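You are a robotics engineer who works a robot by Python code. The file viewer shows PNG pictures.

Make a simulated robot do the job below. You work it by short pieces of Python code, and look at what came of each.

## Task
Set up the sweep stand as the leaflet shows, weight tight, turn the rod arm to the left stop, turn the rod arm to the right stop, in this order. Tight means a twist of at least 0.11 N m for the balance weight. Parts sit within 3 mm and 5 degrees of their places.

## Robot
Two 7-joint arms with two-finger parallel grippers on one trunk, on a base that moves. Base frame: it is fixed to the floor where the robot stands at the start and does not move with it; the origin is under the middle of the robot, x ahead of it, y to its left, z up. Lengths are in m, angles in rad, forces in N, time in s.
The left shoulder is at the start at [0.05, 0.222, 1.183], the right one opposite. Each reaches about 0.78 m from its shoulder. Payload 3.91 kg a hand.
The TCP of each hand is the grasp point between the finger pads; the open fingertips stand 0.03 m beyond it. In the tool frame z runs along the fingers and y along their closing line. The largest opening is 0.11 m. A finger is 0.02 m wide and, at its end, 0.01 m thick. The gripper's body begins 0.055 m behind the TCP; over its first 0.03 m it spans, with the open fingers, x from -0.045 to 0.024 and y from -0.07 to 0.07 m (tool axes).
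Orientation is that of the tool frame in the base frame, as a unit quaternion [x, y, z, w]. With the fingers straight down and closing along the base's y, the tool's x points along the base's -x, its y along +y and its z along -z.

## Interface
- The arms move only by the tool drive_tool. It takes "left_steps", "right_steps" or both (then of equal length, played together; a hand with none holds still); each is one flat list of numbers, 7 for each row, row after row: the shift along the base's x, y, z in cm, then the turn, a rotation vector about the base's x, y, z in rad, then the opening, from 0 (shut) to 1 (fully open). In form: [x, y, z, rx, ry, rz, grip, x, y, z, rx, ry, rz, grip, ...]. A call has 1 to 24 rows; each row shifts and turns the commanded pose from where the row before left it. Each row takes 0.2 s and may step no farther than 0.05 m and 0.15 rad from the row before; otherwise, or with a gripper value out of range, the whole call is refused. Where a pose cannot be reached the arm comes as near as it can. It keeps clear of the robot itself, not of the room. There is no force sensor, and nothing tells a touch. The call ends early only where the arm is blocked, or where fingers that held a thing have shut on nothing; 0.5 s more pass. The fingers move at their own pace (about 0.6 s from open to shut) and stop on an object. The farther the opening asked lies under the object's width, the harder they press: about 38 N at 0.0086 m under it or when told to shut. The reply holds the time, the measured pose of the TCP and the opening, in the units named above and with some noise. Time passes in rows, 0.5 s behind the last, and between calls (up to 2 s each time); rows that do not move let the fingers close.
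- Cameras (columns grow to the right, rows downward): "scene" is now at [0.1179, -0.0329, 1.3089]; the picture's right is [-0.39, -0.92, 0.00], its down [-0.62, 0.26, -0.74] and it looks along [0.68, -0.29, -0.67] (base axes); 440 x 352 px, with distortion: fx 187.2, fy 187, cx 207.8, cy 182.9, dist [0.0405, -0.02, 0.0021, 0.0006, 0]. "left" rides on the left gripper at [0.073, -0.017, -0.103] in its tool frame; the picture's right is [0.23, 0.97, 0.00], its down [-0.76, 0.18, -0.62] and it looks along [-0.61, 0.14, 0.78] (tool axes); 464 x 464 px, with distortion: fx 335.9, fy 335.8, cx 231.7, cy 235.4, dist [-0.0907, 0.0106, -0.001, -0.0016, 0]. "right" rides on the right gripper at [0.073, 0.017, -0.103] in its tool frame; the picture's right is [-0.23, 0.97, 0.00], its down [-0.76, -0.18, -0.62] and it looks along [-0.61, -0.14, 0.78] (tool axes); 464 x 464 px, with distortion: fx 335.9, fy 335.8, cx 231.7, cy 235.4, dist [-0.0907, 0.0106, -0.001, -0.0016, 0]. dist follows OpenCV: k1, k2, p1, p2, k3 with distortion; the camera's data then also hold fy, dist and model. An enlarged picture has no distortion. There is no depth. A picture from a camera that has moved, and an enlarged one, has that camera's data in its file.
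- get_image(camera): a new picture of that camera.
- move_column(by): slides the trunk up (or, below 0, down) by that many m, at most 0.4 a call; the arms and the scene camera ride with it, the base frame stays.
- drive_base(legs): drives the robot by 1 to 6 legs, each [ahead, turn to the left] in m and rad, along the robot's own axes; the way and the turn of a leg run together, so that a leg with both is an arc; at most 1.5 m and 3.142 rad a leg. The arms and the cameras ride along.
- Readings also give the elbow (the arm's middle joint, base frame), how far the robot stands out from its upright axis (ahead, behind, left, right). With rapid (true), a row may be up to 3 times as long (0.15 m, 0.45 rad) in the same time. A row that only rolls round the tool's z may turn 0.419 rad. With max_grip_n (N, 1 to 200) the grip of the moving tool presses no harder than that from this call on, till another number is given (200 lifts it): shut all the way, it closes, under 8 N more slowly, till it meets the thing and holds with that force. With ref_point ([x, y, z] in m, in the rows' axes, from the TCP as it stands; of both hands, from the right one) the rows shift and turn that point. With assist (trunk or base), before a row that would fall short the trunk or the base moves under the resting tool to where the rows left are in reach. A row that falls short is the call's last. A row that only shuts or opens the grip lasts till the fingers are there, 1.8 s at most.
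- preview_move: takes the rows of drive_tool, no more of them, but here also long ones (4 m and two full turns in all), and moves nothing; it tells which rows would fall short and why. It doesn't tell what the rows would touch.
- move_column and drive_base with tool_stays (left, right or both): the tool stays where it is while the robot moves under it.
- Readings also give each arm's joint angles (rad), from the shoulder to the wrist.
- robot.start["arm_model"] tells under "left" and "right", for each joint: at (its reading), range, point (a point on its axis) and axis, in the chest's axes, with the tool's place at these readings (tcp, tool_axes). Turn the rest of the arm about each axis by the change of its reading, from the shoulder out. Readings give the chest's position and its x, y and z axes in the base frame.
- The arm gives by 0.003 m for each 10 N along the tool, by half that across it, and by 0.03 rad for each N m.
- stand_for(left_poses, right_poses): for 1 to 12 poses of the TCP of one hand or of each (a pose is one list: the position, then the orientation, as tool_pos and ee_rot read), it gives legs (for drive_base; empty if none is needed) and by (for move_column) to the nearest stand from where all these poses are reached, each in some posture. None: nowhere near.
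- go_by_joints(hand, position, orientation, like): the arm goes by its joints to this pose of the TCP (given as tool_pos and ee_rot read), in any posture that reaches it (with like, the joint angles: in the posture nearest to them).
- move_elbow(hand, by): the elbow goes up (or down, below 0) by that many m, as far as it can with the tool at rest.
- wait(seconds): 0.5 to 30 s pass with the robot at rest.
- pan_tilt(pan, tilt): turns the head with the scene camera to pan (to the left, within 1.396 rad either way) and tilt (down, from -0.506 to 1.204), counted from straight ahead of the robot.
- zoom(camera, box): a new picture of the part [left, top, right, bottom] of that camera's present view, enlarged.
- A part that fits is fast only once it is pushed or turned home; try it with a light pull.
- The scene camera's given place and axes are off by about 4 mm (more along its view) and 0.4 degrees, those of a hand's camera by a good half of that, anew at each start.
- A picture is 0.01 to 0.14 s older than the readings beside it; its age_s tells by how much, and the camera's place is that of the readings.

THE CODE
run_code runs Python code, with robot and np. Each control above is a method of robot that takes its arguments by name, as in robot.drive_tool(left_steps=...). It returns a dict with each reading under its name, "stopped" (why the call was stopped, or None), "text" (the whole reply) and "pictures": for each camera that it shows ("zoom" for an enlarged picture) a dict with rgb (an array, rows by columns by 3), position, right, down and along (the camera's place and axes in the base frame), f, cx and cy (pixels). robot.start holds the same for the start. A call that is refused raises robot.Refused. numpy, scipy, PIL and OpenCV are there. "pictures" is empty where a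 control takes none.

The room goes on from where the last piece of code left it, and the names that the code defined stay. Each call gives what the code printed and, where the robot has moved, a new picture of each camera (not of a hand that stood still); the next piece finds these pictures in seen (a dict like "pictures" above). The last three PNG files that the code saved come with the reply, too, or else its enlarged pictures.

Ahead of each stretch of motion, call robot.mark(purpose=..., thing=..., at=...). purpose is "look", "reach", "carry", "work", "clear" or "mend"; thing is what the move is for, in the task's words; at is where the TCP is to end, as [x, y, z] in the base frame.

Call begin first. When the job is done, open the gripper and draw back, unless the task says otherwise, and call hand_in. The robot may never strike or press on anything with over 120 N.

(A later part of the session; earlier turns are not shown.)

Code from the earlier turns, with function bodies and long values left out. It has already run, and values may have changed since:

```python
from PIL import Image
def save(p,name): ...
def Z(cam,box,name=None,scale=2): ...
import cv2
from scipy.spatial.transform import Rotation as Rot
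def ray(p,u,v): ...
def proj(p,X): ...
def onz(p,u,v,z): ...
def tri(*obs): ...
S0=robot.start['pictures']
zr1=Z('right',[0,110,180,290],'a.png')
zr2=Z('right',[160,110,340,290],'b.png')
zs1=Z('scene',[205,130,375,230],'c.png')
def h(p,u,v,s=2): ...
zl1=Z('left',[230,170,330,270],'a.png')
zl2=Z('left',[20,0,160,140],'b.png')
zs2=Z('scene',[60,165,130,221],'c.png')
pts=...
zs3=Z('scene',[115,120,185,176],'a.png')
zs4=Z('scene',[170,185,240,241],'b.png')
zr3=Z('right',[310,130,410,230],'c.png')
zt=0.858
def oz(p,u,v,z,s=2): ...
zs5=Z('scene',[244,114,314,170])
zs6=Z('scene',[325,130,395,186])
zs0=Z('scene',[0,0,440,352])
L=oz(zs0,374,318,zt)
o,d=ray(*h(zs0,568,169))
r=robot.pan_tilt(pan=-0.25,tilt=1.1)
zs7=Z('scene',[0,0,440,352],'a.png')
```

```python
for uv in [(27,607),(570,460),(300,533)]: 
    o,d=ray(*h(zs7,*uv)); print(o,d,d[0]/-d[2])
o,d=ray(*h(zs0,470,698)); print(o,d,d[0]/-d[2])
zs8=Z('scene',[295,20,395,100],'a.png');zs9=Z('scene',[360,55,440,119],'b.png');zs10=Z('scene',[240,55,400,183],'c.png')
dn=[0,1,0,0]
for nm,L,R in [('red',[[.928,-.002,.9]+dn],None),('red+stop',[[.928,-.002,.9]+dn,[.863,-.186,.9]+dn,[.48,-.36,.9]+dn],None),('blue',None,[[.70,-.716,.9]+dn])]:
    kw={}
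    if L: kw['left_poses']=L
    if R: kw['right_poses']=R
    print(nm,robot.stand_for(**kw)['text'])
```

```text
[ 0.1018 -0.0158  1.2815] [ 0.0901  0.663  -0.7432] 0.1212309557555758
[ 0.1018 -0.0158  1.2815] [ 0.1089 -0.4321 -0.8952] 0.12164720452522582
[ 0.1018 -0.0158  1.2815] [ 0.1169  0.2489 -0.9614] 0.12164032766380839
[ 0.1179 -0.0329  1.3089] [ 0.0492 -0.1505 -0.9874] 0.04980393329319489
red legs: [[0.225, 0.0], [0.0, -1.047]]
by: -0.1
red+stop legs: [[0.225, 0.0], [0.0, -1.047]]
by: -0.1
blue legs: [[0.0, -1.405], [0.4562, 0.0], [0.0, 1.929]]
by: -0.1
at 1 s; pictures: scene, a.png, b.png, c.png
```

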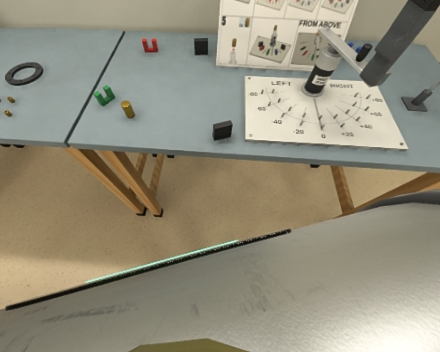

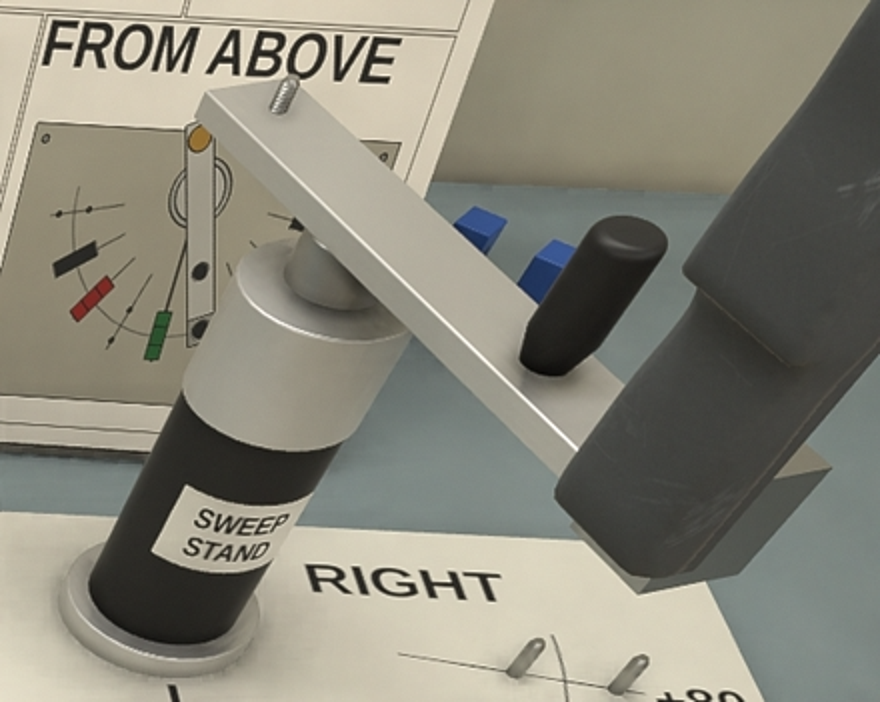

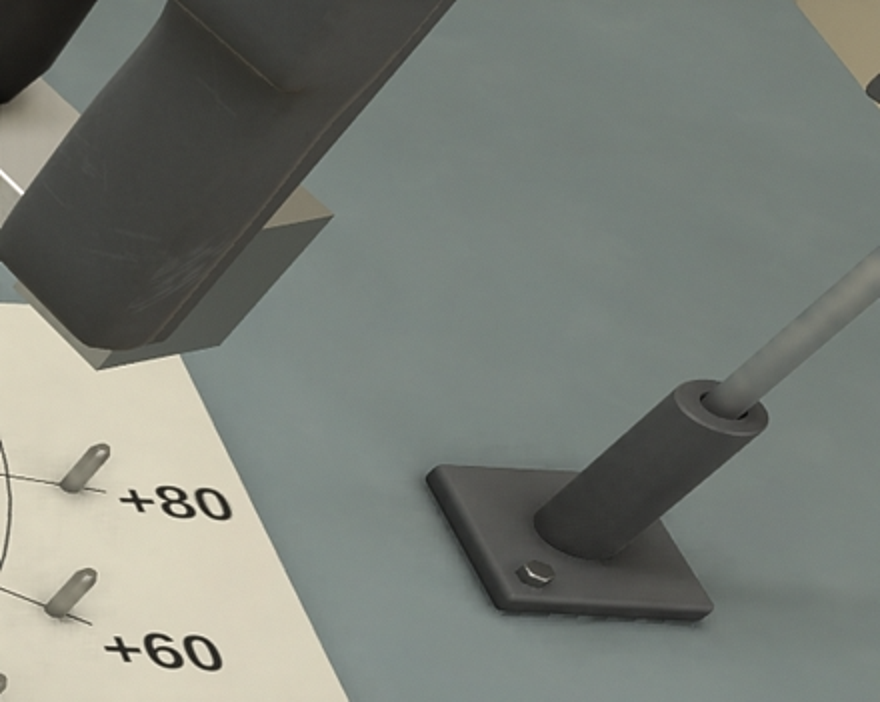

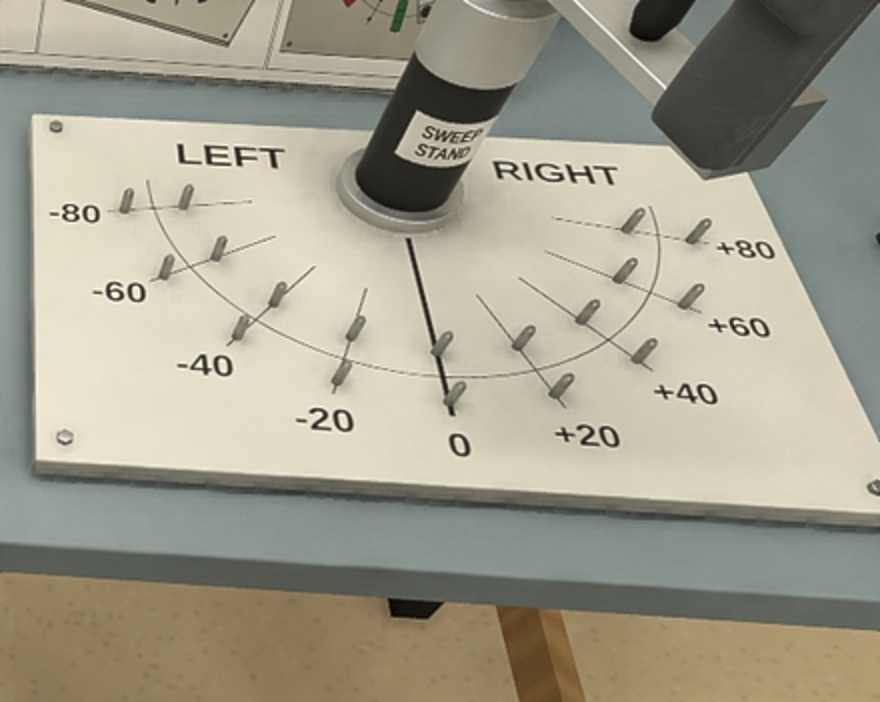

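```python
from scipy.optimize import least_squares
obs=[(zs10,-80,.08,251,201),(zs10,-60,.08,275,236),(zs10,-40,.08,315,267),(zs10,-20,.08,367,288),(zs10,20,.08,476,294),(zs10,40,.08,519,277),(zs10,60,.08,545,251),(zs10,80,.08,553,217)]
arc=[(zs10,-80,153,208),(zs10,-60,187,267),(zs10,-40,252,322),(zs10,-20,344,360),(zs10,0,442,376),(zs10,20,537,368),(zs10,40,609,339),(zs10,60,651,294),(zs10,80,659,236)]
def f(x):
    e=[]
    for p,a,_,u,v in obs:
        t=x[2]+np.radians(a); e+=list(oz(p,u,v,.866)[:2]-x[:2]-x[3]*np.array([np.cos(t),np.sin(t)]))
    for p,a,u,v in arc:
        t=x[2]+np.radians(a); e+=list(oz(p,u,v,.866)[:2]-x[:2]-x[4]*np.array([np.cos(t),np.sin(t)]))
    return np.array(e)
s=least_squares(f,[.557,-.486,2.81,.08,.15]);print(s.x,np.abs(s.fun).max(),np.degrees(s.x[2])-180)
PV=s.x[:2];TH0=s.x[2]
def pol(X):
    d=X[:2]-PV; return np.array([np.linalg.norm(d),(np.degrees(np.arctan2(d[1],d[0])-TH0)+180)%360-180,X[2]])
print('block low outer corner',*(lambda X,e:(X,e,pol(X)))(*tri(h(zs8,641,593),h(zr1,618,714))))
print('block low inner corner',*(lambda X,e:(X,e,pol(X)))(*tri(h(zs8,569,526),h(zr1,675,805))))
for z in (.99,1.0,1.01,1.02,1.03):
    print(z,'stud',pol(oz(zs8,278,108,z)),'knob',pol(oz(zs8,546,360,z)),'hole',pol(oz(zr1,553,864,z)),'blocktop',pol(oz(zs8,832,468,z)),pol(oz(zr1,643,895,z)))
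print('holder',oz(zs9,582,528,.862),oz(zs6,403,495,.862))
def height(p,u,v,xy):
    o,d=ray(*h(p,u,v)); t=((np.array(xy)[:2]-o[:2])@d[:2])/(d[:2]@d[:2]); return o+d*t
print(height(zs9,721,408,oz(zs9,582,528,.862)))
print('pins',pol(oz(zs8,517,672,.866)),pol(oz(zs8,620,688,.866)),height(zs8,642,657,oz(zs8,620,688,.866)))
```

```text
[ 0.5562 -0.4844  2.8109  0.0895  0.1495] 0.002140146574084706 -18.94621335057471
block low outer corner [ 0.3929 -0.4743  0.9912] [0.0006412684497027573, 0.0006412684497028052] [ 0.1636 15.3932  0.9912]
block low inner corner [ 0.4239 -0.4745  0.9899] [0.0006150310279957457, 0.0006150310279957531] [ 0.1327 14.6343  0.9899]
0.99 stud [   0.0919 -178.5607    0.99  ] knob [ 0.0687 45.068   0.99  ] hole [ 0.1242 31.9209  0.99  ] blocktop [ 0.1498 50.5876  0.99  ] [ 0.1062 24.8263  0.99  ]
1.0 stud [   0.0698 -169.7922    1.    ] knob [ 0.0763 28.8648  1.    ] hole [ 0.1316 27.7505  1.    ] blocktop [ 0.1511 42.2693  1.    ] [ 0.1151 20.7982  1.    ]
1.01 stud [   0.0508 -153.7983    1.01  ] knob [ 0.0887 16.3834  1.01  ] hole [ 0.1395 24.0363  1.01  ] blocktop [ 0.1555 34.2562  1.01  ] [ 0.1246 17.3673  1.01  ]
1.02 stud [   0.0395 -124.6726    1.02  ] knob [0.1043 7.2818 1.02  ] hole [ 0.1479 20.7337  1.02  ] blocktop [ 0.1627 26.818   1.02  ] [ 0.1345 14.4298  1.02  ]
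1.03 stud [  0.0426 -89.1524   1.03  ] knob [0.1217 0.6605 1.03  ] hole [ 0.1568 17.7967  1.03  ] blocktop [ 0.1725 20.114   1.03  ] [ 0.1446 11.899   1.03  ]
holder [ 0.4239 -0.7747  0.862 ] [ 0.4255 -0.7791  0.862 ]
[ 0.4241 -0.7746  0.9029]
pins [ 0.132  79.9767  0.866 ] [ 0.1683 80.1323  0.866 ] [ 0.4762 -0.6312  0.8785]
at 1 s; pictures: none, as the robot has not moved
```

```python
HD=TH0-np.pi
RT=Rot.from_euler('z',HD).as_matrix()
def T2B(p): return RT@np.array(p,float)
def B2T(p): return RT.T@np.array(p,float)
print('edge',[B2T(oz(*a,zt)) for a in [(zr2,0,19),(zr2,927,112),(zl2,497,0),(zl2,927,288),(zs10,0,543),(zs10,879,597)]])
def f(x):
    u,v,w,hh,t,yw=x; a=np.array([np.sin(yw),-np.cos(yw),0]); up=np.array([np.sin(t)*np.cos(yw),np.sin(t)*np.sin(yw),np.cos(t)]); o=np.array([u,v,zt+.003])
    e=[]
    for p,X,uv in [(zs0,o,(374,316)),(zs0,o+hh*up,(367,169)),(zs0,o+hh*up+w*a,(568,169)),(zs7,o,(427,145))]:
        e+=list(proj(p,T2B(X))[0]-np.array(h(p,*uv)[1:]))
    for p,A,B,uv in [(zs5,o+w*a,o+w*a+hh*up,(540,0)),(zs5,o+w*a,o+w*a+hh*up,(528,245)),(zs5,o,o+w*a,(300,485)),(zs8,o+w*a,o+w*a+hh*up,(495,0))]:
        a_,b_=proj(p,[T2B(A),T2B(B)]);d=(b_-a_)/np.linalg.norm(b_-a_);q=np.array(h(p,*uv)[1:])-a_; e.append(d[0]*q[1]-d[1]*q[0])
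    return e
s=least_squares(f,[.8,.04,.42,.3,0,0]);print('leaflet',s.x,np.abs(s.fun).max())
AM=robot.start['arm_model']
def fk(hand,q):
    m=AM[hand];R=np.eye(3);t=np.zeros(3);P=[]
    for i in range(7):
        p=np.array(m['point'][i]);a=np.array(m['axis'][i]);a=a/np.linalg.norm(a);P.append(R@p+t)
        Ri=Rot.from_rotvec(a*(q[i]-m['at'][i])).as_matrix(); t=R@(p-Ri@p)+t;R=R@Ri
    return R@np.array(m['tcp'])+t,R@np.array(m['tool_axes']).T,np.array(P)
def ori(az,lean=0,laz=None):
    """tool x azimuth (deg, table frame), wrist leaning by lean deg towards laz; base frame matrix"""
    a=np.radians(az)+HD; x=np.array([np.cos(a),np.sin(a),0]);z=np.array([0,0,-1.]);R=np.stack([x,np.cross(z,x),z],1)
    l=np.radians(az if laz is None else laz)+HD
    return Rot.from_rotvec(np.radians(lean)*np.array([-np.sin(l),np.cos(l),0])).as_matrix()@R
def ik(hand,pos,R,chest,head,q0):
    C=Rot.from_euler('z',head).as_matrix();p=C.T@(pos-chest);Rr=C.T@R;rg=np.array(AM[hand]['range'])
    def f(q):
        t,Q,P=fk(hand,q);return np.r_[t-p,.3*Rot.from_matrix(Q@Rr.T).as_rotvec(),.002*(q-q0)]
    s=least_squares(f,np.clip(q0,rg[:,0]+.03,rg[:,1]-.03),bounds=(rg[:,0]+.02,rg[:,1]-.02))
    return s.x,np.linalg.norm(s.fun[:6]),fk(hand,s.x)[2]@C.T+chest
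PVT=B2T([*PV,0]);print(PVT)
def place(a,r=.15,z=.886): t=np.radians(180+a);return np.array([PVT[0]+r*np.cos(t),PVT[1]+r*np.sin(t),z])
chest=T2B([.26,-.13,1.15])
for hand,L in [('left',[('red',[.878,.301,.88],ori(187,20)),('mid',[.6,.1,1.0],ori(120,20)),('pl',place(-40),ori(50,20)),('green',[.585,.38,.88],ori(59,27)),('pl',place(0),ori(90,27)),('stop',[.876,.106,.885],ori(97,15)),('pl',place(-60),ori(120,15)),('w',[.534,.29,.885],ori(180)),('stud',place(200,.06,1.035),ori(180))]),
 ('right',[('blue',[.887,-.457,.88],ori(229,45)),('pl',place(40,.16),ori(220,45)),('stop',[.475,.005,.885],ori(200)),('pl',place(80),ori(170)),('rod',[.65,-.591,1.0],ori(180,20)),('hole',place(20,.15,1.17),ori(180,20)),('knob',place(-55,.085,1.03),ori(180))])]:
    q=np.array(AM[hand]['at'])
    for n,p,R in L:
        q,e,P=ik(hand,T2B(p)-.02*R[:,2],R,chest,HD,q);print(hand,n,q.round(2),round(e,4),'elbow',B2T(P[3]).round(3),'wrist',B2T(P[5]).round(3))
```

```text
edge [array([ 0.4141, -0.2927,  0.858 ]), array([ 0.4135, -0.0643,  0.858 ]), array([ 0.4171, -0.0475,  0.858 ]), array([0.4167, 0.0418, 0.858 ]), array([ 0.4122, -0.0424,  0.858 ]), array([ 0.4142, -0.467 ,  0.858 ])]
leaflet [ 0.806   0.0442  0.4184  0.3013  0.5555 -0.0283] 0.7334169473673455
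[ 0.6833 -0.2776  0.    ]
left red [ 1.62  0.81 -1.99  0.94  1.75 -0.95  0.24] 0.0 elbow [0.528 0.296 1.153] wrist [0.807 0.292 1.077]
left mid [ 1.93  1.39 -1.76  2.33  1.77 -1.3  -0.11] 0.0 elbow [0.378 0.382 1.172] wrist [0.564 0.162 1.197]
left pl [ 1.53  0.29 -1.75  1.87  1.71 -1.13 -0.75] 0.0 elbow [0.601 0.158 1.134] wrist [ 0.615 -0.126  1.083]
left green [ 1.48  1.45 -1.75  1.25  1.99 -1.63 -2.35] 0.0 elbow [0.366 0.385 1.141] wrist [0.634 0.462 1.067]
left pl [ 1.    0.07 -1.38  1.95  0.99 -1.43  0.16] 0.0001 elbow [0.563 0.093 0.991] wrist [ 0.533 -0.182  1.073]
left stop [ 1.3   0.41 -1.06  0.66  1.35 -1.53 -1.27] 0.0001 elbow [0.583 0.194 1.085] wrist [0.869 0.16  1.088]
left pl [ 0.82  0.26 -1.06  2.05  0.87 -1.84  0.35] 0.0001 elbow [0.531 0.152 0.958] wrist [ 0.581 -0.101  1.089]
left w [-0.34  0.94  0.53  2.19  1.12 -1.99  0.25] 0.0001 elbow [0.271 0.339 0.986] wrist [0.534 0.29  1.095]
left stud [ 1.54 -0.38 -1.    0.73  1.09 -1.93  1.01] 0.0003 elbow [ 0.58  -0.034  1.153] wrist [ 0.739 -0.257  1.245]
right blue [-1.13  2.55  0.12  1.21 -2.46 -0.65 -1.91] 0.0357 elbow [ 0.543 -0.517  1.237] wrist [ 0.76  -0.558  1.051]
right pl [-1.13  1.28  0.56  2.49 -2.25  0.56 -2.98] 0.0234 elbow [ 0.248 -0.64   1.102] wrist [ 0.461 -0.461  1.024]
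right stop [-1.13  2.55  1.18  2.47 -1.47  0.89 -1.69] 0.2174 elbow [ 0.546 -0.504  1.252] wrist [ 0.508 -0.236  1.152]
right pl [-1.13  2.08  0.84  1.96 -1.5   1.18 -2.16] 0.0 elbow [ 0.459 -0.605  1.205] wrist [ 0.657 -0.425  1.096]
right rod [-0.94  1.46  1.15  1.95 -1.65  1.45 -2.86] 0.0 elbow [ 0.303 -0.65   1.134] wrist [ 0.578 -0.591  1.197]
right hole [-0.47  2.11  1.39  2.32 -0.98  1.66 -1.87] 0.0 elbow [ 0.39  -0.598  1.299] wrist [ 0.471 -0.329  1.367]
right knob [-1.13  2.55  1.39  1.98 -1.21  1.46 -1.8 ] 0.0171 elbow [ 0.544 -0.503  1.256] wrist [ 0.629 -0.227  1.241]
at 1 s; pictures: none, as the robot has not moved
```

```python
def ikz(hand,pos,R,chest,head,q0,ez):
    C=Rot.from_euler('z',head).as_matrix();p=C.T@(pos-chest);Rr=C.T@R;rg=np.array(AM[hand]['range'])
    def f(q):
        t,Q,P=fk(hand,q);return np.r_[t-p,.3*Rot.from_matrix(Q@Rr.T).as_rotvec(),.05*(P[3][2]+chest[2]-ez)]
    s=least_squares(f,np.clip(q0,rg[:,0]+.03,rg[:,1]-.03),bounds=(rg[:,0]+.02,rg[:,1]-.02),max_nfev=60)
    return s.x,np.linalg.norm(s.fun[:6]),fk(hand,s.x)[2]@C.T+chest
for n,p,R in [('blue',[.887,-.457,.88],ori(229,45)),('pl',place(40,.16),ori(220,45)),('stop',[.475,.005,.885],ori(200)),('pl',place(80),ori(170)),('rod',[.65,-.591,1.0],ori(180,20)),('hole',place(20,.15,1.17),ori(180,20)),('knob',place(-55,.085,1.03),ori(180))]:
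    for ez in (1.05,1.15,1.25):
        q,e,P=ikz('right',T2B(p)-.02*R[:,2],R,chest,HD,np.array([1.3,.8,-1.2,1.5,-1.5,1.2,-1]),ez);print(n,q.round(2),round(e,4),'elbow',B2T(P[3]).round(3),'wrist',B2T(P[5]).round(3))
```

```text
blue [ 1.66  0.69 -2.55  0.84 -2.84 -0.78 -1.73] 0.026 elbow [ 0.547 -0.533  1.154] wrist [ 0.792 -0.578  1.007]
blue [ 1.66  0.69 -2.55  0.85 -2.84 -0.78 -1.73] 0.026 elbow [ 0.547 -0.534  1.154] wrist [ 0.791 -0.578  1.007]
blue [ 1.66  0.69 -2.55  0.85 -2.84 -0.78 -1.73] 0.026 elbow [ 0.547 -0.534  1.154] wrist [ 0.791 -0.578  1.007]
pl [ 1.25  1.83 -1.9   2.49 -2.18  0.34 -2.98] 0.0061 elbow [ 0.254 -0.645  1.162] wrist [ 0.451 -0.48   1.031]
pl [ 1.22  1.83 -1.87  2.49 -2.18  0.34 -2.98] 0.006 elbow [ 0.255 -0.645  1.164] wrist [ 0.451 -0.48   1.031]
pl [ 0.31  1.85 -1.09  2.49 -2.84  0.19 -2.23] 0.006 elbow [ 0.299 -0.643  1.215] wrist [ 0.451 -0.481  1.031]
stop [ 1.21 -0.24 -1.55  1.79 -1.89  1.75 -1.49] 0.0 elbow [ 0.576 -0.262  1.05 ] wrist [0.475 0.005 1.095]
stop [ 1.58 -0.27 -1.76  1.79 -1.6   1.38 -1.43] 0.0 elbow [ 0.591 -0.253  1.15 ] wrist [0.475 0.005 1.095]
stop [ 1.97 -0.38 -1.96  1.79 -1.27  0.99 -1.48] 0.0 elbow [ 0.561 -0.224  1.248] wrist [0.475 0.005 1.095]
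pl [ 0.81  1.05 -0.82  1.96 -1.87  1.75 -2.22] 0.0 elbow [ 0.435 -0.604  1.05 ] wrist [ 0.657 -0.425  1.096]
pl [ 1.6   1.16 -1.79  1.96 -1.63  1.39 -2.16] 0.0 elbow [ 0.448 -0.617  1.15 ] wrist [ 0.657 -0.425  1.096]
pl [ 2.18  0.95 -2.55  1.96 -1.4   1.03 -2.18] 0.0 elbow [ 0.468 -0.589  1.24 ] wrist [ 0.657 -0.425  1.096]
rod [ 2.86  1.77 -2.55  1.95 -1.74  1.59 -2.88] 0.0003 elbow [ 0.312 -0.646  1.098] wrist [ 0.578 -0.591  1.197]
rod [ 1.69  1.67 -1.52  1.95 -1.62  1.4  -2.86] 0.0 elbow [ 0.3  -0.65  1.15] wrist [ 0.578 -0.591  1.197]
rod [ 0.31  1.94 -0.42  1.95 -1.36  1.03 -2.89] 0.0 elbow [ 0.297 -0.633  1.25 ] wrist [ 0.578 -0.591  1.197]
hole [ 1.99  0.96 -0.99  2.32 -1.08  1.99 -1.66] 0.0006 elbow [ 0.475 -0.586  1.235] wrist [ 0.471 -0.329  1.367]
hole [ 1.99  0.96 -1.    2.32 -1.08  1.99 -1.66] 0.0003 elbow [ 0.475 -0.586  1.235] wrist [ 0.471 -0.329  1.367]
hole [ 2.12  1.   -1.15  2.32 -1.06  1.91 -1.71] 0.0 elbow [ 0.456 -0.592  1.25 ] wrist [ 0.471 -0.329  1.367]
knob [ 1.44  0.46 -1.11  1.93 -1.54  1.99 -1.69] 0.0002 elbow [ 0.584 -0.467  1.123] wrist [ 0.635 -0.208  1.24 ]
knob [ 1.55  0.49 -1.23  1.93 -1.47  1.88 -1.7 ] 0.0 elbow [ 0.581 -0.477  1.15 ] wrist [ 0.635 -0.208  1.24 ]
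knob [ 1.97  0.53 -1.71  1.93 -1.23  1.51 -1.78] 0.0 elbow [ 0.557 -0.486  1.25 ] wrist [ 0.635 -0.208  1.24 ]
at 1 s; pictures: none, as the robot has not moved
```

```python
c=T2B([.26,-.15,0]);robot.mark(purpose='reach',thing='sweep stand and its parts',at=list(c+RT@np.array([.403,-.009,1.226])))
r=robot.drive_base(legs=[[0,-1.002],[0.173,0]]);print(r['text']);print(B2T(r['chest position']),r['robot x, y, heading'][2]-HD)
```

```text
time_s: 5.6
left_tool_pos: [0.3014, -0.4895, 1.2244]
left_ee_rot: [0.481, 0.877, -0.002, 0.0]
left_opening: 0.11
left_joint angles: [2.215, 0.164, -1.656, 1.354, 2.187, -1.724, 1.213]
left_elbow: [0.4592, -0.2526, 1.3615]
right_tool_pos: [-0.0314, -0.5292, 1.167]
right_ee_rot: [0.481, 0.877, -0.001, 0.001]
right_opening: 0.1099
right_joint angles: [0.077, 1.855, 0.522, 2.264, -0.953, 1.813, -2.306]
right_elbow: [-0.3044, -0.4687, 1.2766]
trunk travel left (down, up): [-0.425, 0.058]
robot x, y, heading: [0.092, -0.1463, -1.004]
stands out: [0.448, 0.293, 0.312, 0.576]
chest position: [0.0922, -0.1448, 1.183]
chest axes: [[0.5374, -0.8433, -0.0003], [0.8433, 0.5374, 0.0], [0.0002, -0.0003, 1.0]]
head pan, tilt: [-0.251, 1.098]
[ 0.1342 -0.107   1.183 ] -0.6733261962471646
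at 6 s; pictures: scene, right, left
```

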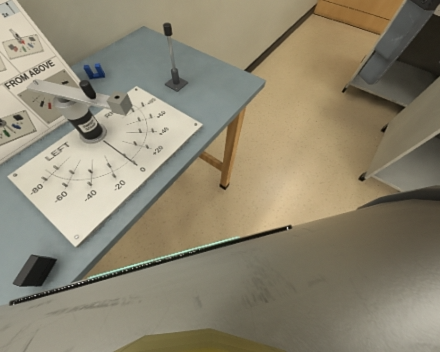

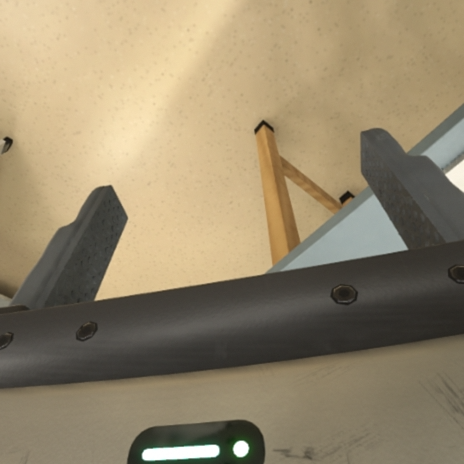

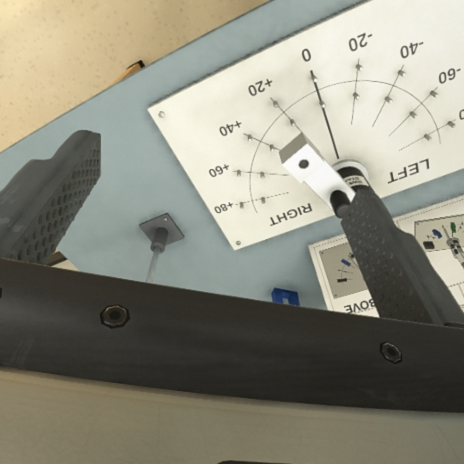

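```python
import time
def grab(cam,box=None,k=5):
    p0=S0[cam];H,W=p0['rgb'].shape[:2]
    if box is None: box=[0,0,W,H]
    tw,th=W/k,H/k
    box=[max(0,box[0]),max(0,box[1]),min(W,box[2]),min(H,box[3])]
    def starts(a,b,t,M):
        if b-a<=t: return [min(max(0,(a+b-t)/2),M-t)]
        return np.linspace(a,b-t,int(np.ceil((b-a-t)/(t*.88)))+1)
    T=[]
    for y in starts(box[1],box[3],th,H):
        for x in starts(box[0],box[2],tw,W):
            T.append(robot.zoom(camera=cam,box=[int(x),int(y),int(x)+int(tw),int(y)+int(th)])['pictures']['zoom'])
    f=p0['f']*k
    x0=min(-t['cx']/t['f'] for t in T);x1=max((t['rgb'].shape[1]-t['cx'])/t['f'] for t in T)
    y0=min(-t['cy']/t['f'] for t in T);y1=max((t['rgb'].shape[0]-t['cy'])/t['f'] for t in T)
    cx,cy=-x0*f,-y0*f;sz=(int((x1-x0)*f),int((y1-y0)*f))
    acc=np.zeros((sz[1],sz[0],3),np.float32);ws=np.zeros((sz[1],sz[0]),np.float32)
    for t in T:
        s=f/t['f'];M=np.array([[s,0,cx-s*t['cx']],[0,s,cy-s*t['cy']]]);hh,ww=t['rgb'].shape[:2]
        w=np.outer(np.minimum(np.arange(hh)+1,np.arange(hh)[::-1]+1),np.minimum(np.arange(ww)+1,np.arange(ww)[::-1]+1)).astype(np.float32)
        w=cv2.warpAffine(w,M,sz);acc+=cv2.warpAffine(t['rgb'],M,sz,flags=cv2.INTER_CUBIC,borderMode=cv2.BORDER_REPLICATE)*w[...,None];ws+=w
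    out={kk:np.mean([t[kk] for t in T],0) for kk in('position','right','down','along')}
    out.update(f=f,cx=cx,cy=cy,cam=cam,rgb=(acc/np.maximum(ws,1e-6)[...,None]).clip(0,255).astype(np.uint8))
    return out
def crop(p,X,size,name=None,out=900,pts=None,lines=None):
    """view of p round world point X (or pixel), size px wide; gives a picture dict of its own"""
    c=proj(p,X)[0] if len(X)==3 else np.array(X,float);s=out/size
    M=np.array([[s,0,out/2-s*c[0]],[0,s,out/2-s*c[1]]])
    q=dict(p);q.update(rgb=cv2.warpAffine(p['rgb'],M,(out,out),flags=cv2.INTER_CUBIC),f=p['f']*s,cx=s*p['cx']+M[0,2],cy=s*p['cy']+M[1,2])
    if name: show(q,name,pts,lines)
    return q
def show(q,name,pts=None,lines=None):
    im=q['rgb'].copy()
    if pts is not None:
        for u,v in proj(q,np.array(pts)): cv2.circle(im,(int(u*16),int(v*16)),40,(255,0,255),1,cv2.LINE_AA,4)
    if lines is not None:
        for A,B in lines:
            a,b=proj(q,np.array([A,B]));cv2.line(im,tuple(int(t*16) for t in a),tuple(int(t*16) for t in b),(255,0,255),1,cv2.LINE_AA,4)
    Image.fromarray(im).save(name)
last=r
t=time.time();G1=grab('left',[90,10,464,320]);G1['r']=last;print(time.time()-t,G1['rgb'].shape)
GS1=grab('scene',[0,10,210,290]);print(time.time()-t)
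c1=crop(G1,(900,780),2000,'a.png');c2=crop(GS1,(600,400),800,'b.png');c3=crop(G1,[.699,-.716,.88],300,'c.png')
```

```text
16.47754669189453 (1695, 2030, 3)
24.756174325942993
at 6 s; pictures: a.png, b.png, c.png
```

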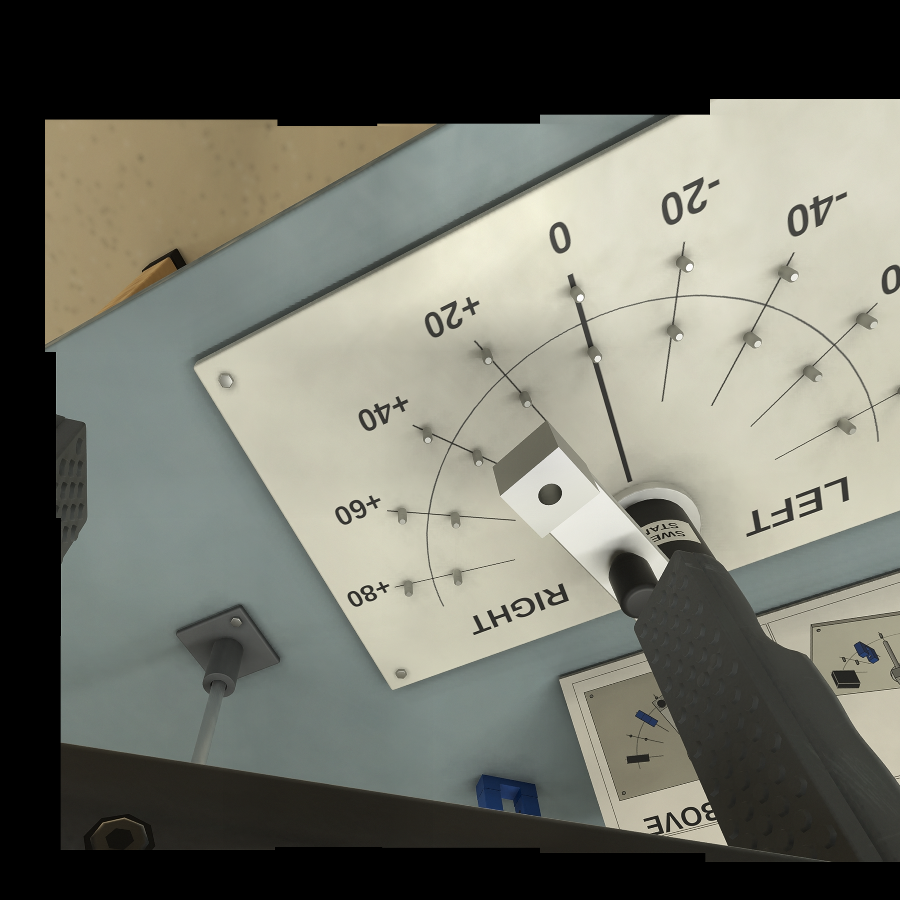

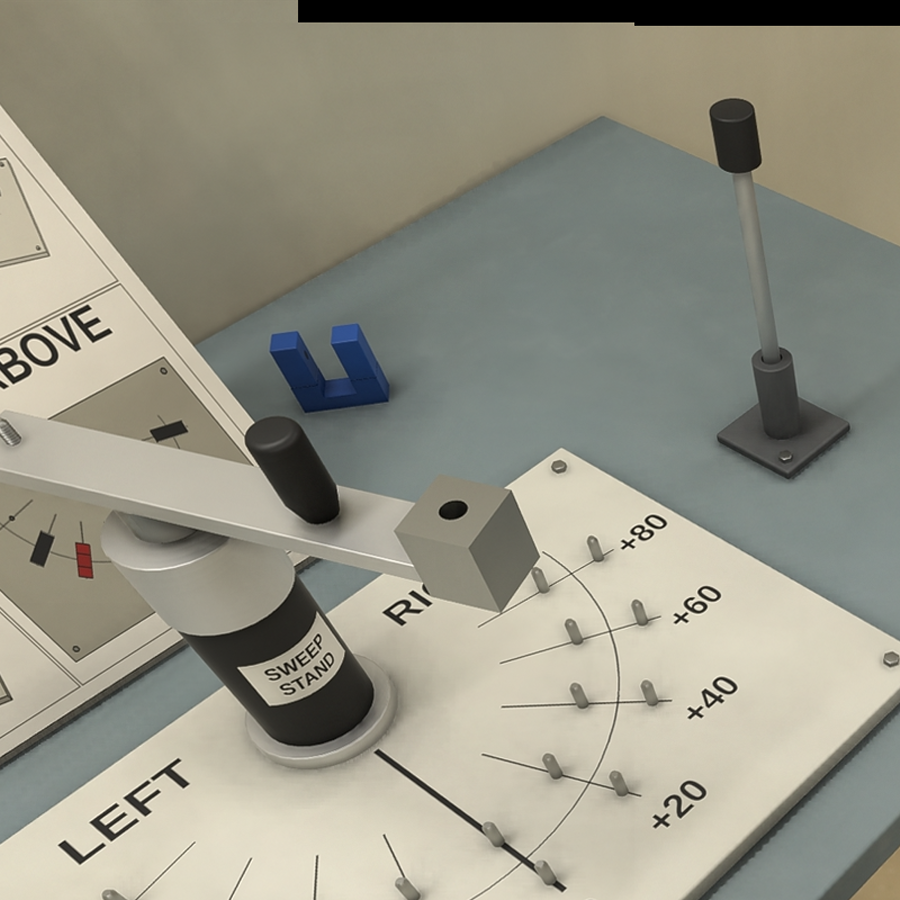

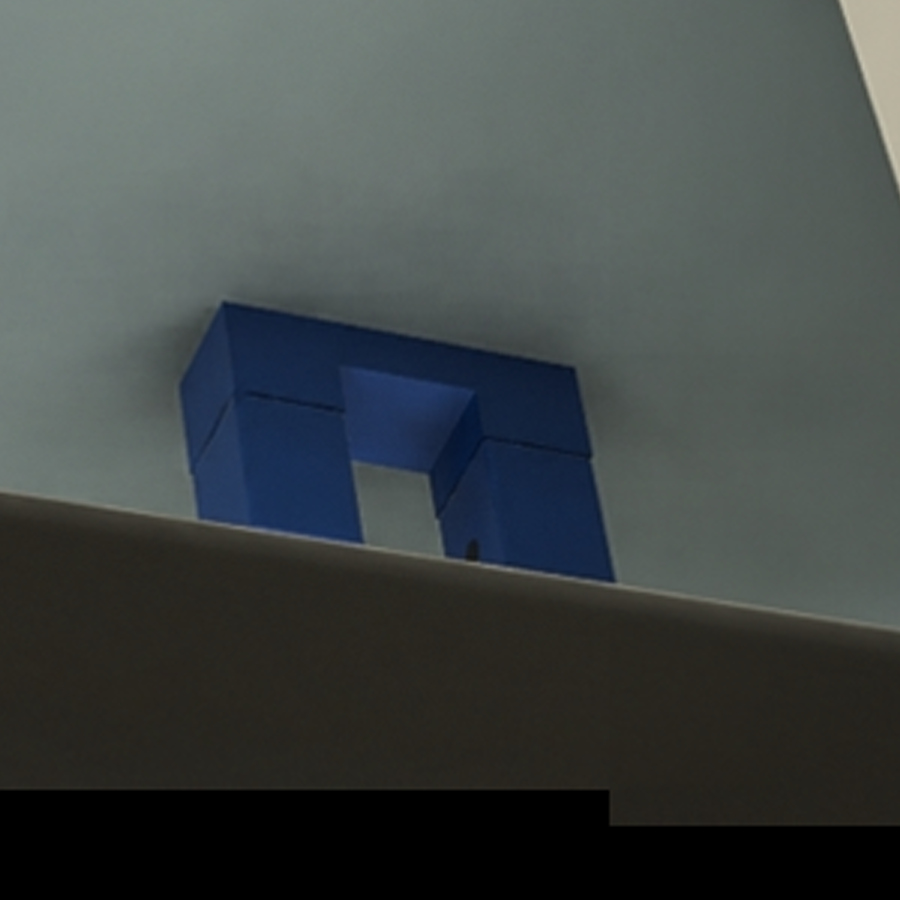

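```python
r=robot.drive_base(legs=[[0.1344,0.673]]);print(r['stopped']);print(B2T(r['chest position']),r['robot x, y, heading'][2]-HD)
print(r['text']);last=r
```

```text
None
[ 0.2606 -0.1503  1.1821] 0.010673803752835387
time_s: 8.1
left_tool_pos: [0.5782, -0.3616, 1.2259]
left_ee_rot: [0.159, 0.987, -0.001, 0.001]
left_opening: 0.11
left_joint angles: [2.213, 0.164, -1.656, 1.354, 2.187, -1.724, 1.213]
left_elbow: [0.5508, -0.0803, 1.3571]
right_tool_pos: [0.3427, -0.6024, 1.1675]
right_ee_rot: [0.159, 0.987, 0.0, 0.001]
right_opening: 0.1099
right_joint angles: [0.079, 1.854, 0.52, 2.264, -0.955, 1.813, -2.306]
right_elbow: [0.0947, -0.7222, 1.2733]
trunk travel left (down, up): [-0.425, 0.058]
robot x, y, heading: [0.1984, -0.2256, -0.32]
stands out: [0.448, 0.293, 0.312, 0.576]
chest position: [0.1977, -0.2268, 1.1821]
chest axes: [[0.949, -0.3154, -0.0001], [0.3154, 0.949, 0.0], [0.0001, 0.0, 1.0]]
head pan, tilt: [-0.251, 1.098]
at 8 s; pictures: scene, right, left
```

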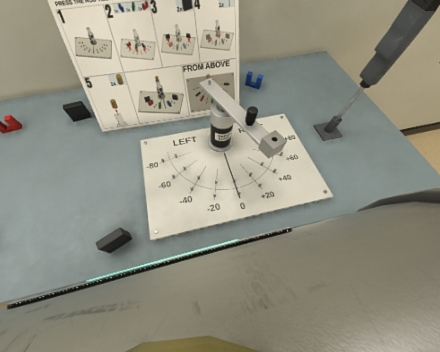

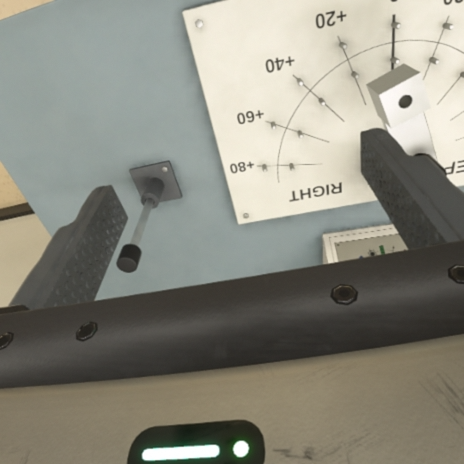

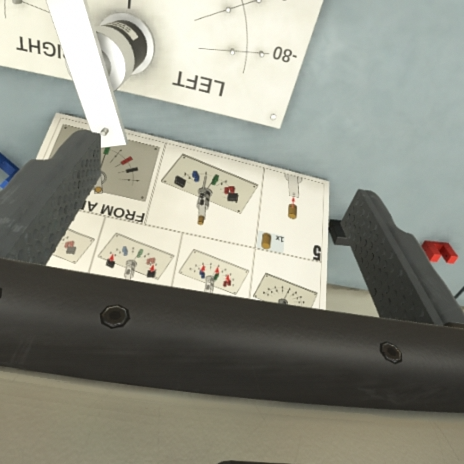

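```python
G2=grab('left',[0,0,464,280]);G2['r']=last
GR2=grab('right',[100,0,464,280]);GR2['r']=last
GS2=grab('scene',[0,60,370,260])
def camR(p):
    M=np.stack([p['right'],p['down'],p['along']],1);U,_,V=np.linalg.svd(M);return U@V
for nm,p,r,hd in [('s',S0['left'],robot.start,'left'),('1',G1,G1['r'],'left'),('2',G2,G2['r'],'left'),('2s',seen['left'],G2['r'],'left'),('s',S0['right'],robot.start,'right'),('2',GR2,GR2['r'],'right')]:
    R=Rot.from_quat(r[hd+'_ee_rot']).as_matrix();t=np.array(r[hd+'_tool_pos'])
    print(nm,r[hd+'_ee_rot'],R.T@(p['position']-t),camR(p).T@(t-p['position']),Rot.from_matrix(R.T@camR(p)).as_rotvec())
crop(G2,(1000,900),1500,'a.png');crop(G2,[.928,-.002,.88],350,'b.png');crop(GR2,(1000,700),1900,'c.png');
```

```text
s [-0.001, 1.0, -0.001, 0.0] [ 0.072  -0.0163 -0.1025] [-0.0006 -0.0062  0.1261] [-0.5689 -0.4501  1.2879]
1 [0.481, 0.877, -0.002, 0.0] [ 0.0725 -0.017  -0.1047] [-0.0003 -0.0069  0.1283] [-0.5683 -0.4473  1.2875]
2 [0.159, 0.987, -0.001, 0.001] [ 0.0728 -0.0161 -0.103 ] [-0.001  -0.0059  0.127 ] [-0.5683 -0.4488  1.2896]
2s [0.159, 0.987, -0.001, 0.001] [ 0.0728 -0.0161 -0.103 ] [-0.001  -0.0059  0.127 ] [-0.5683 -0.4488  1.2896]
s [-0.001, 1.0, 0.001, -0.001] [ 0.0728  0.0162 -0.1034] [ 0.0011 -0.0064  0.1273] [-0.4781 -0.6062  1.7229]
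2 [0.159, 0.987, 0.0, 0.001] [ 0.0721  0.0174 -0.103 ] [-0.0005 -0.0059  0.1268] [-0.4762 -0.601   1.7248]
at 8 s; pictures: a.png, b.png, c.png
```

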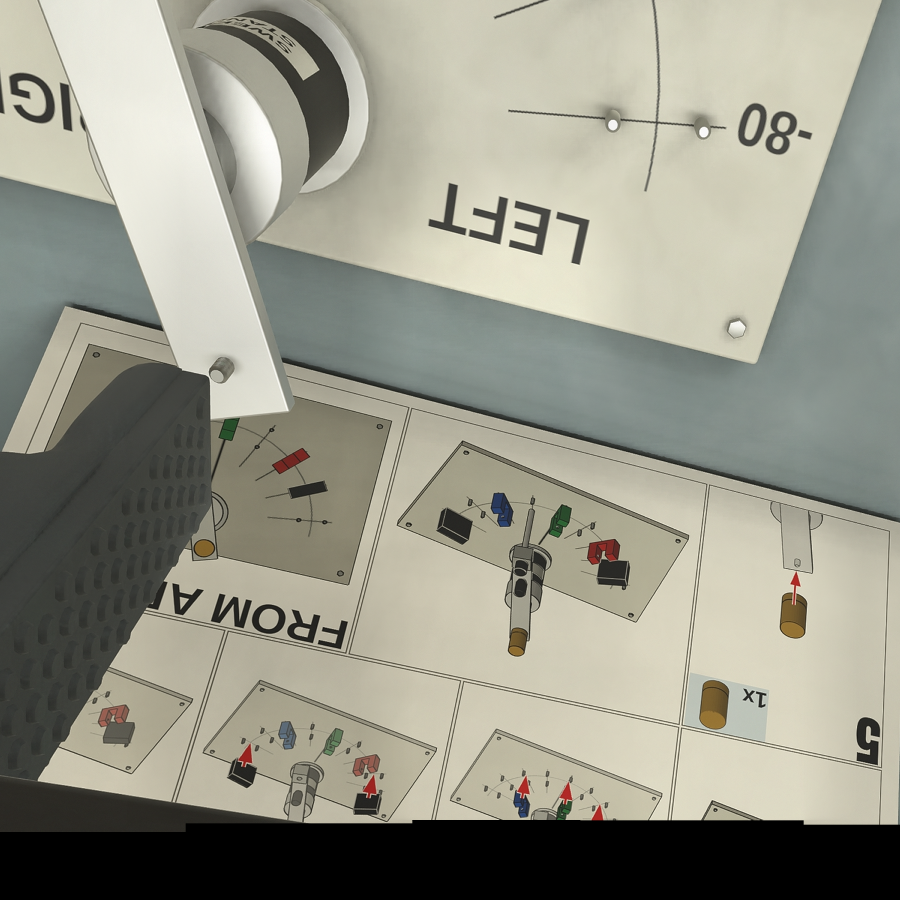

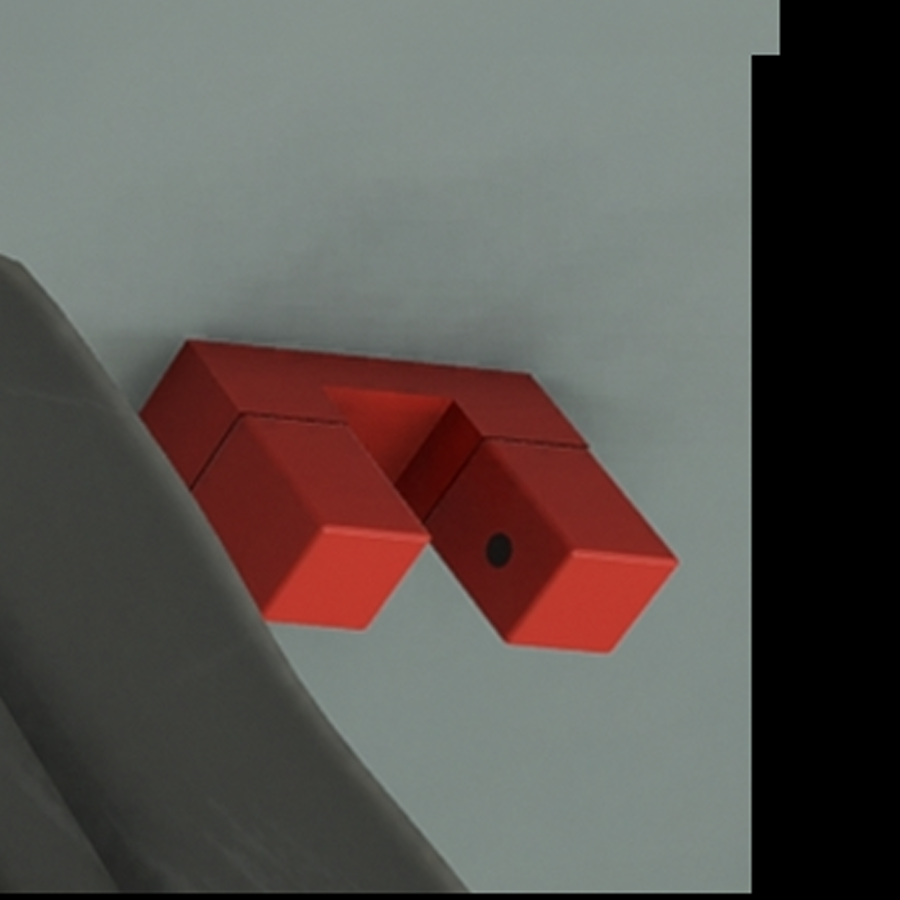

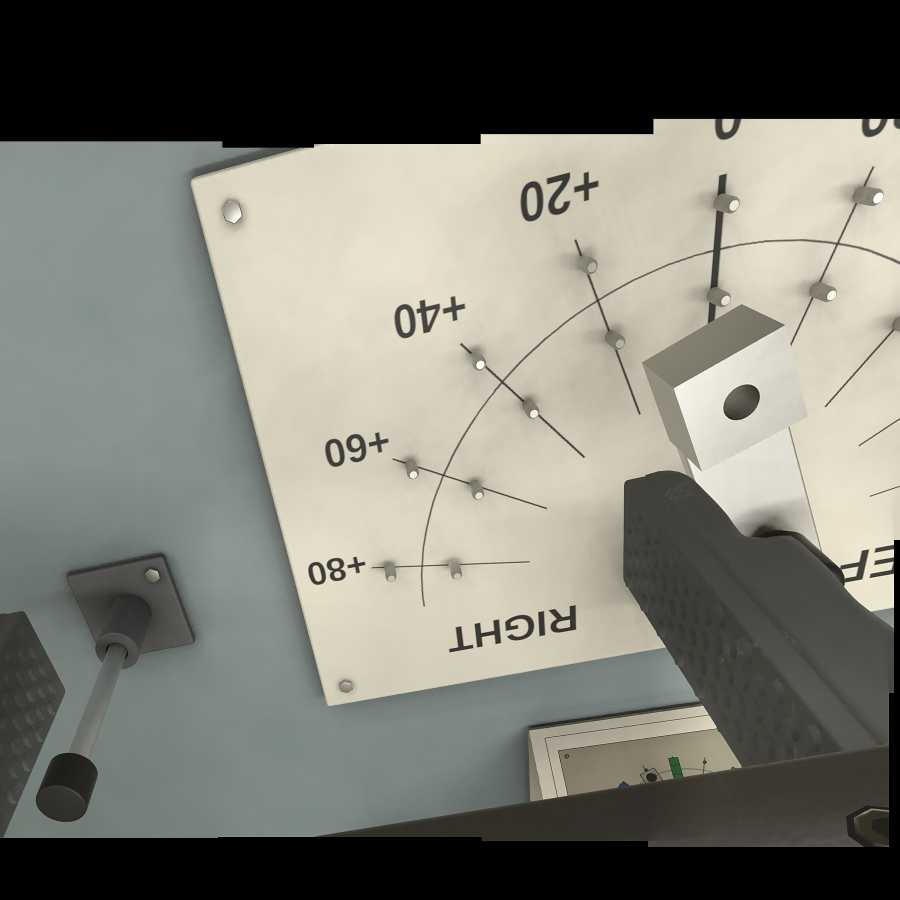

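```python
from scipy.ndimage import map_coordinates,gaussian_filter1d
BD=np.array([PV[0],PV[1],.866,HD])
def bw(X,B=None):
    B=BD if B is None else B
    return np.atleast_2d(X)@Rot.from_euler('z',B[3]).as_matrix().T+B[:3]
def bp(a,r,z=0): t=np.radians(180+a);return np.array([r*np.cos(t),r*np.sin(t),z])
MP=[];MN=[]
for a in range(-80,81,20):
    for r_ in np.arange(.093 if a else .047,.177,.003):
        if min(abs(r_-.132),abs(r_-.168))>.005: MP.append(bp(a,r_));MN.append(bp(a+90,1))
for a in np.arange(-88,88.1,1.):
    if abs((a+10)%20-10)>1.1: MP.append(bp(a,.15));MN.append(bp(a,1))
MP=np.array(MP);MN=np.array(MN);MW=np.where((abs(MP[:,1])<1e-6),.0014,.0005)
def moved(p,x):
    R=camR(p);q=dict(p);R2=R@Rot.from_rotvec(x[3:6]).as_matrix()
    q.update(position=p['position']+R@x[:3],right=R2[:,0],down=R2[:,1],along=R2[:,2]);return q
def gray(p):
    if 'g' not in p or p['g'].shape!=p['rgb'].shape[:2]: p['g']=p['rgb'].astype(np.float32).mean(2)
    return p['g']
def detect(p,rng):
    g=gray(p);s=np.arange(-rng-.003,rng+.00301,.0001)
    X=(MP[:,None]+s[None,:,None]*MN[:,None]);W=bw(X.reshape(-1,3));uv=proj(p,W);front=((W-p['position'])@p['along']>0.02)
    I=(map_coordinates(g,[uv[:,1],uv[:,0]],order=1,cval=0)*front).reshape(len(MP),-1);out=[]
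    for i in range(len(MP)):
        c=gaussian_filter1d(I[i],MW[i]/.0001,order=2);j=30+np.argmax(c[30:-30])
        if j in(30,len(s)-31): continue
        w=28 if MW[i]>.001 else 18
        a,b,m=I[i][j-w],I[i][j+w],I[i][j]
        if min(a,b)<70 or abs(a-b)>.12*max(a,b) or m>.8*min(a,b): continue
        d=.5*(c[j-1]-c[j+1])/(c[j-1]-2*c[j]+c[j+1]);out.append((i,*proj(p,bw(MP[i]+(s[j]+d*.0001)*MN[i]))[0]))
    return np.array(out)
def lres(p,D,B=None):
    B=BD if B is None else B
    i=D[:,0].astype(int);d=p['along']+np.outer((D[:,1]-p['cx'])/p['f'],p['right'])+np.outer((D[:,2]-p['cy'])/p['f'],p['down'])
    X=p['position']+d*((B[2]-p['position'][2])/d[:,2])[:,None];Xb=(X-B[:3])@Rot.from_euler('z',B[3]).as_matrix()
    return ((Xb-MP[i])*MN[i]).sum(1)
def pnp(p,sp=.004,sr=.008,rngs=(.006,.003,.0015,.001)):
    gray(p);x=np.zeros(6)
    for rng in rngs:
        D=detect(moved(p,x),rng)
        s=least_squares(lambda x:np.r_[lres(moved(p,x),D)/.0002,x[:3]/sp,x[3:]/sr],x,loss='soft_l1' if rng>.002 else 'cauchy',f_scale=1.0,x_scale=.001);x=s.x
    e=lres(moved(p,x),D);ok=abs(e)<.0004
    return x,D[ok],e[ok].std()
zr2['cam']='right';zs10['cam']='scene';zs1['cam']='scene'
CAL=[]
for nm,p in [('zr2',zr2),('GR2',GR2),('G1',G1),('G2',G2),('zs1',zs1),('zs10',zs10),('GS1',GS1),('GS2',GS2)]:
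    x,D,e=pnp(p);print(nm,x,len(D),e);CAL.append((p,D))
ME={c:np.zeros(6) for c in('left','right','scene')}
def calib(sp=.0003,sr=.0007,verbose=True):
    global BD
    cams=['left','right','scene']
    def f(x):
        e=[]
        for k,c in enumerate(cams):
            m=x[4+6*k:10+6*k];w=1 if c=='scene' else .6
            e+=[m[:3]/(np.array([.0025,.0025,.004])*w),m[3:]/(.005*w)]
        for j,(p,D) in enumerate(CAL):
            k=cams.index(p['cam']);n=x[22+6*j:28+6*j]
            e+=[lres(moved(p,x[4+6*k:10+6*k]+n),D,x[:4])/.0003,n[:3]/sp,n[3:]/sr]
        return np.concatenate(e)
    s=least_squares(f,np.r_[BD,ME['left'],ME['right'],ME['scene'],np.zeros(6*len(CAL))],x_scale=.001);x=s.x;sd=np.sqrt(np.diag(np.linalg.inv(s.jac.T@s.jac)))
    BD=x[:4]
    for k,c in enumerate(cams): ME[c]=x[4+6*k:10+6*k];print(c,ME[c],'+-',sd[4+6*k:10+6*k])
    print('board',BD,'+-',sd[:4])
    if verbose: print(x[22:].reshape(-1,6))
calib()
def cor(p): return moved(p,ME[p['cam']])
```

```text
zr2 [ 0.004   0.002  -0.005   0.0045 -0.0032 -0.0022] 194 8.366355502479614e-05
GR2 [ 0.0044  0.0009 -0.006   0.0021 -0.0091 -0.0049] 246 9.053189728284686e-05
G1 [ 0.0029 -0.0026 -0.0017  0.0002  0.0018 -0.0021] 346 9.00793052588588e-05
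G2 [ 0.0072 -0.0014  0.0015  0.0038 -0.0004 -0.0064] 87 6.0972113901608765e-05
zs1 [-0.0027 -0.0004 -0.0059 -0.0028  0.0002 -0.0007] 135 0.00015305387333484273
zs10 [-0.0028  0.002  -0.0058 -0.0014 -0.0001 -0.0004] 240 0.00016333253874514984
GS1 [ 0.0021  0.0061 -0.0083  0.0011  0.0001 -0.0009] 346 0.00010095692101329359
GS2 [-0.0016  0.0032 -0.0069 -0.0019 -0.0005 -0.0011] 296 9.526154727862316e-05
left [-0.0003 -0.002   0.0046  0.0011  0.0029 -0.003 ] +- [0.0006 0.0007 0.0009 0.001  0.001  0.0009]
right [-0.0002  0.001   0.0001  0.0024 -0.0059 -0.0042] +- [0.0006 0.0007 0.0009 0.0009 0.001  0.001 ]
scene [ 0.0027  0.0023 -0.0013 -0.0002 -0.0009 -0.0014] +- [0.0004 0.0006 0.0009 0.0005 0.0007 0.0009]
board [ 0.5576 -0.4899  0.8618 -0.3302] +- [0.0005 0.0006 0.001  0.001 ]
[[ 0.0002 -0.0003 -0.0001  0.0008  0.0008  0.0003]
 [-0.0002  0.0003  0.0001 -0.0006 -0.0011 -0.0005]
 [-0.      0.0004  0.0001 -0.0011 -0.0004  0.0007]
 [-0.     -0.0005 -0.      0.0012  0.0006 -0.0009]
 [-0.     -0.0001  0.0002 -0.0003 -0.0003  0.0001]
 [ 0.0001 -0.0001  0.0001 -0.0005 -0.      0.0003]
 [ 0.0002  0.0003 -0.0004  0.0009  0.0004 -0.0002]
 [-0.0002 -0.0001  0.0001 -0.0001 -0.0001 -0.0003]]
at 8 s; pictures: none, as the robot has not moved
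```

```python
MP0=MP.copy()
def calib(sp=.0003,sr=.0007,verbose=True,scale=False):
    global BD,MP
    cams=['left','right','scene']
    def f(x):
        global MP
        e=[[x[-1]/(1 if scale else 1e-6)]];MP=MP0*(1+x[-1])
        for k,c in enumerate(cams):
            m=x[4+6*k:10+6*k];w=1 if c=='scene' else .6
            e+=[m[:3]/(np.array([.0025,.0025,.004])*w),m[3:]/(.005*w)]
        for j,(p,D) in enumerate(CAL):
            k=cams.index(p['cam']);n=x[22+6*j:28+6*j]
            e+=[lres(moved(p,x[4+6*k:10+6*k]+n),D,x[:4])/.0002,n[:3]/sp,n[3:]/sr]
        return np.concatenate(e)
    s=least_squares(f,np.r_[BD,ME['left'],ME['right'],ME['scene'],np.zeros(6*len(CAL)+1)],x_scale=.001);x=s.x;f(x);sd=np.sqrt(np.diag(np.linalg.inv(s.jac.T@s.jac)))
    BD=x[:4]
    for k,c in enumerate(cams): ME[c]=x[4+6*k:10+6*k];print(c,ME[c],'+-',sd[4+6*k:10+6*k])
    print('board',BD,'+-',sd[:4],'scale',x[-1],sd[-1],'cost',s.cost)
    if verbose: print(x[22:-1].reshape(-1,6))
calib(scale=False,verbose=False);calib(scale=True);calib(sp=.0005,sr=.0015,scale=True)
```

```text
left [-0.0005 -0.0023  0.0051  0.0014  0.0026 -0.0032] +- [0.0006 0.0007 0.0008 0.0009 0.0009 0.0009]
right [-0.0004  0.0007  0.0004  0.0027 -0.0063 -0.0041] +- [0.0006 0.0007 0.0008 0.0007 0.0009 0.0009]
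scene [ 0.0029  0.0024 -0.0008 -0.0005 -0.0006 -0.0013] +- [0.0004 0.0006 0.0009 0.0004 0.0006 0.0009]
board [ 0.5574 -0.4902  0.8612 -0.3303] +- [0.0005 0.0006 0.0009 0.001 ] scale -5.354553162633119e-10 9.999996044856957e-07 cost 318.03908216156464
left [-0.0005 -0.0025  0.005   0.0014  0.0026 -0.0032] +- [0.0006 0.0008 0.0009 0.0009 0.0009 0.0009]
right [-0.0003  0.0006  0.0003  0.0027 -0.0063 -0.0042] +- [0.0006 0.0007 0.0009 0.0007 0.0009 0.0009]
scene [ 0.003   0.0025 -0.0008 -0.0005 -0.0006 -0.0013] +- [0.0004 0.0006 0.0009 0.0004 0.0006 0.0009]
board [ 0.557  -0.49    0.8615 -0.3303] +- [0.0008 0.0007 0.001  0.001 ] scale -0.0006767087603343917 0.00112412412113353 cost 317.85789012113366
[[ 0.0001 -0.0003 -0.0001  0.0008  0.001   0.0005]
 [-0.0001  0.0003  0.0001 -0.0006 -0.0013 -0.0007]
 [-0.0001  0.0005  0.     -0.0013 -0.0004  0.0008]
 [ 0.0001 -0.0006  0.      0.0014  0.0006 -0.001 ]
 [-0.     -0.0002  0.0003 -0.0006 -0.0002  0.0001]
 [ 0.0001 -0.0001  0.0002 -0.0005 -0.0001  0.0004]
 [ 0.0002  0.0004 -0.0004  0.0013  0.0003 -0.0001]
 [-0.0002  0.     -0.     -0.0002  0.     -0.0003]]
left [-0.0008 -0.0021  0.0047  0.0019  0.0017 -0.0027] +- [0.0008 0.0009 0.0011 0.0013 0.0013 0.0013]
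right [-0.0009  0.0008 -0.0003  0.0027 -0.006  -0.0033] +- [0.0008 0.0009 0.0011 0.0011 0.0013 0.0014]
scene [ 0.0033  0.002  -0.0011 -0.0007 -0.     -0.0006] +- [0.0006 0.0007 0.0011 0.0008 0.001  0.0013]
board [ 0.5565 -0.4906  0.8621 -0.3309] +- [0.0011 0.0009 0.0013 0.0013] scale -0.0009087270769762118 0.0016715589643680067 cost 297.9669029266002
[[-0.0002 -0.0002 -0.0001  0.0012  0.0011  0.0005]
 [ 0.0001  0.0003  0.0001 -0.0005 -0.0026 -0.0013]
 [-0.0003  0.0004 -0.0001 -0.0017 -0.      0.0009]
 [ 0.0002 -0.0007  0.0003  0.0022  0.0005 -0.0016]
 [-0.0001 -0.0005  0.0005 -0.001  -0.     -0.0001]
 [ 0.0001 -0.      0.0001 -0.0005 -0.0002  0.0004]
 [ 0.0001  0.0005 -0.0004  0.0017  0.0002 -0.    ]
 [-0.0001  0.0001 -0.0001 -0.0003  0.0001 -0.0004]]
at 8 s; pictures: none, as the robot has not moved
```

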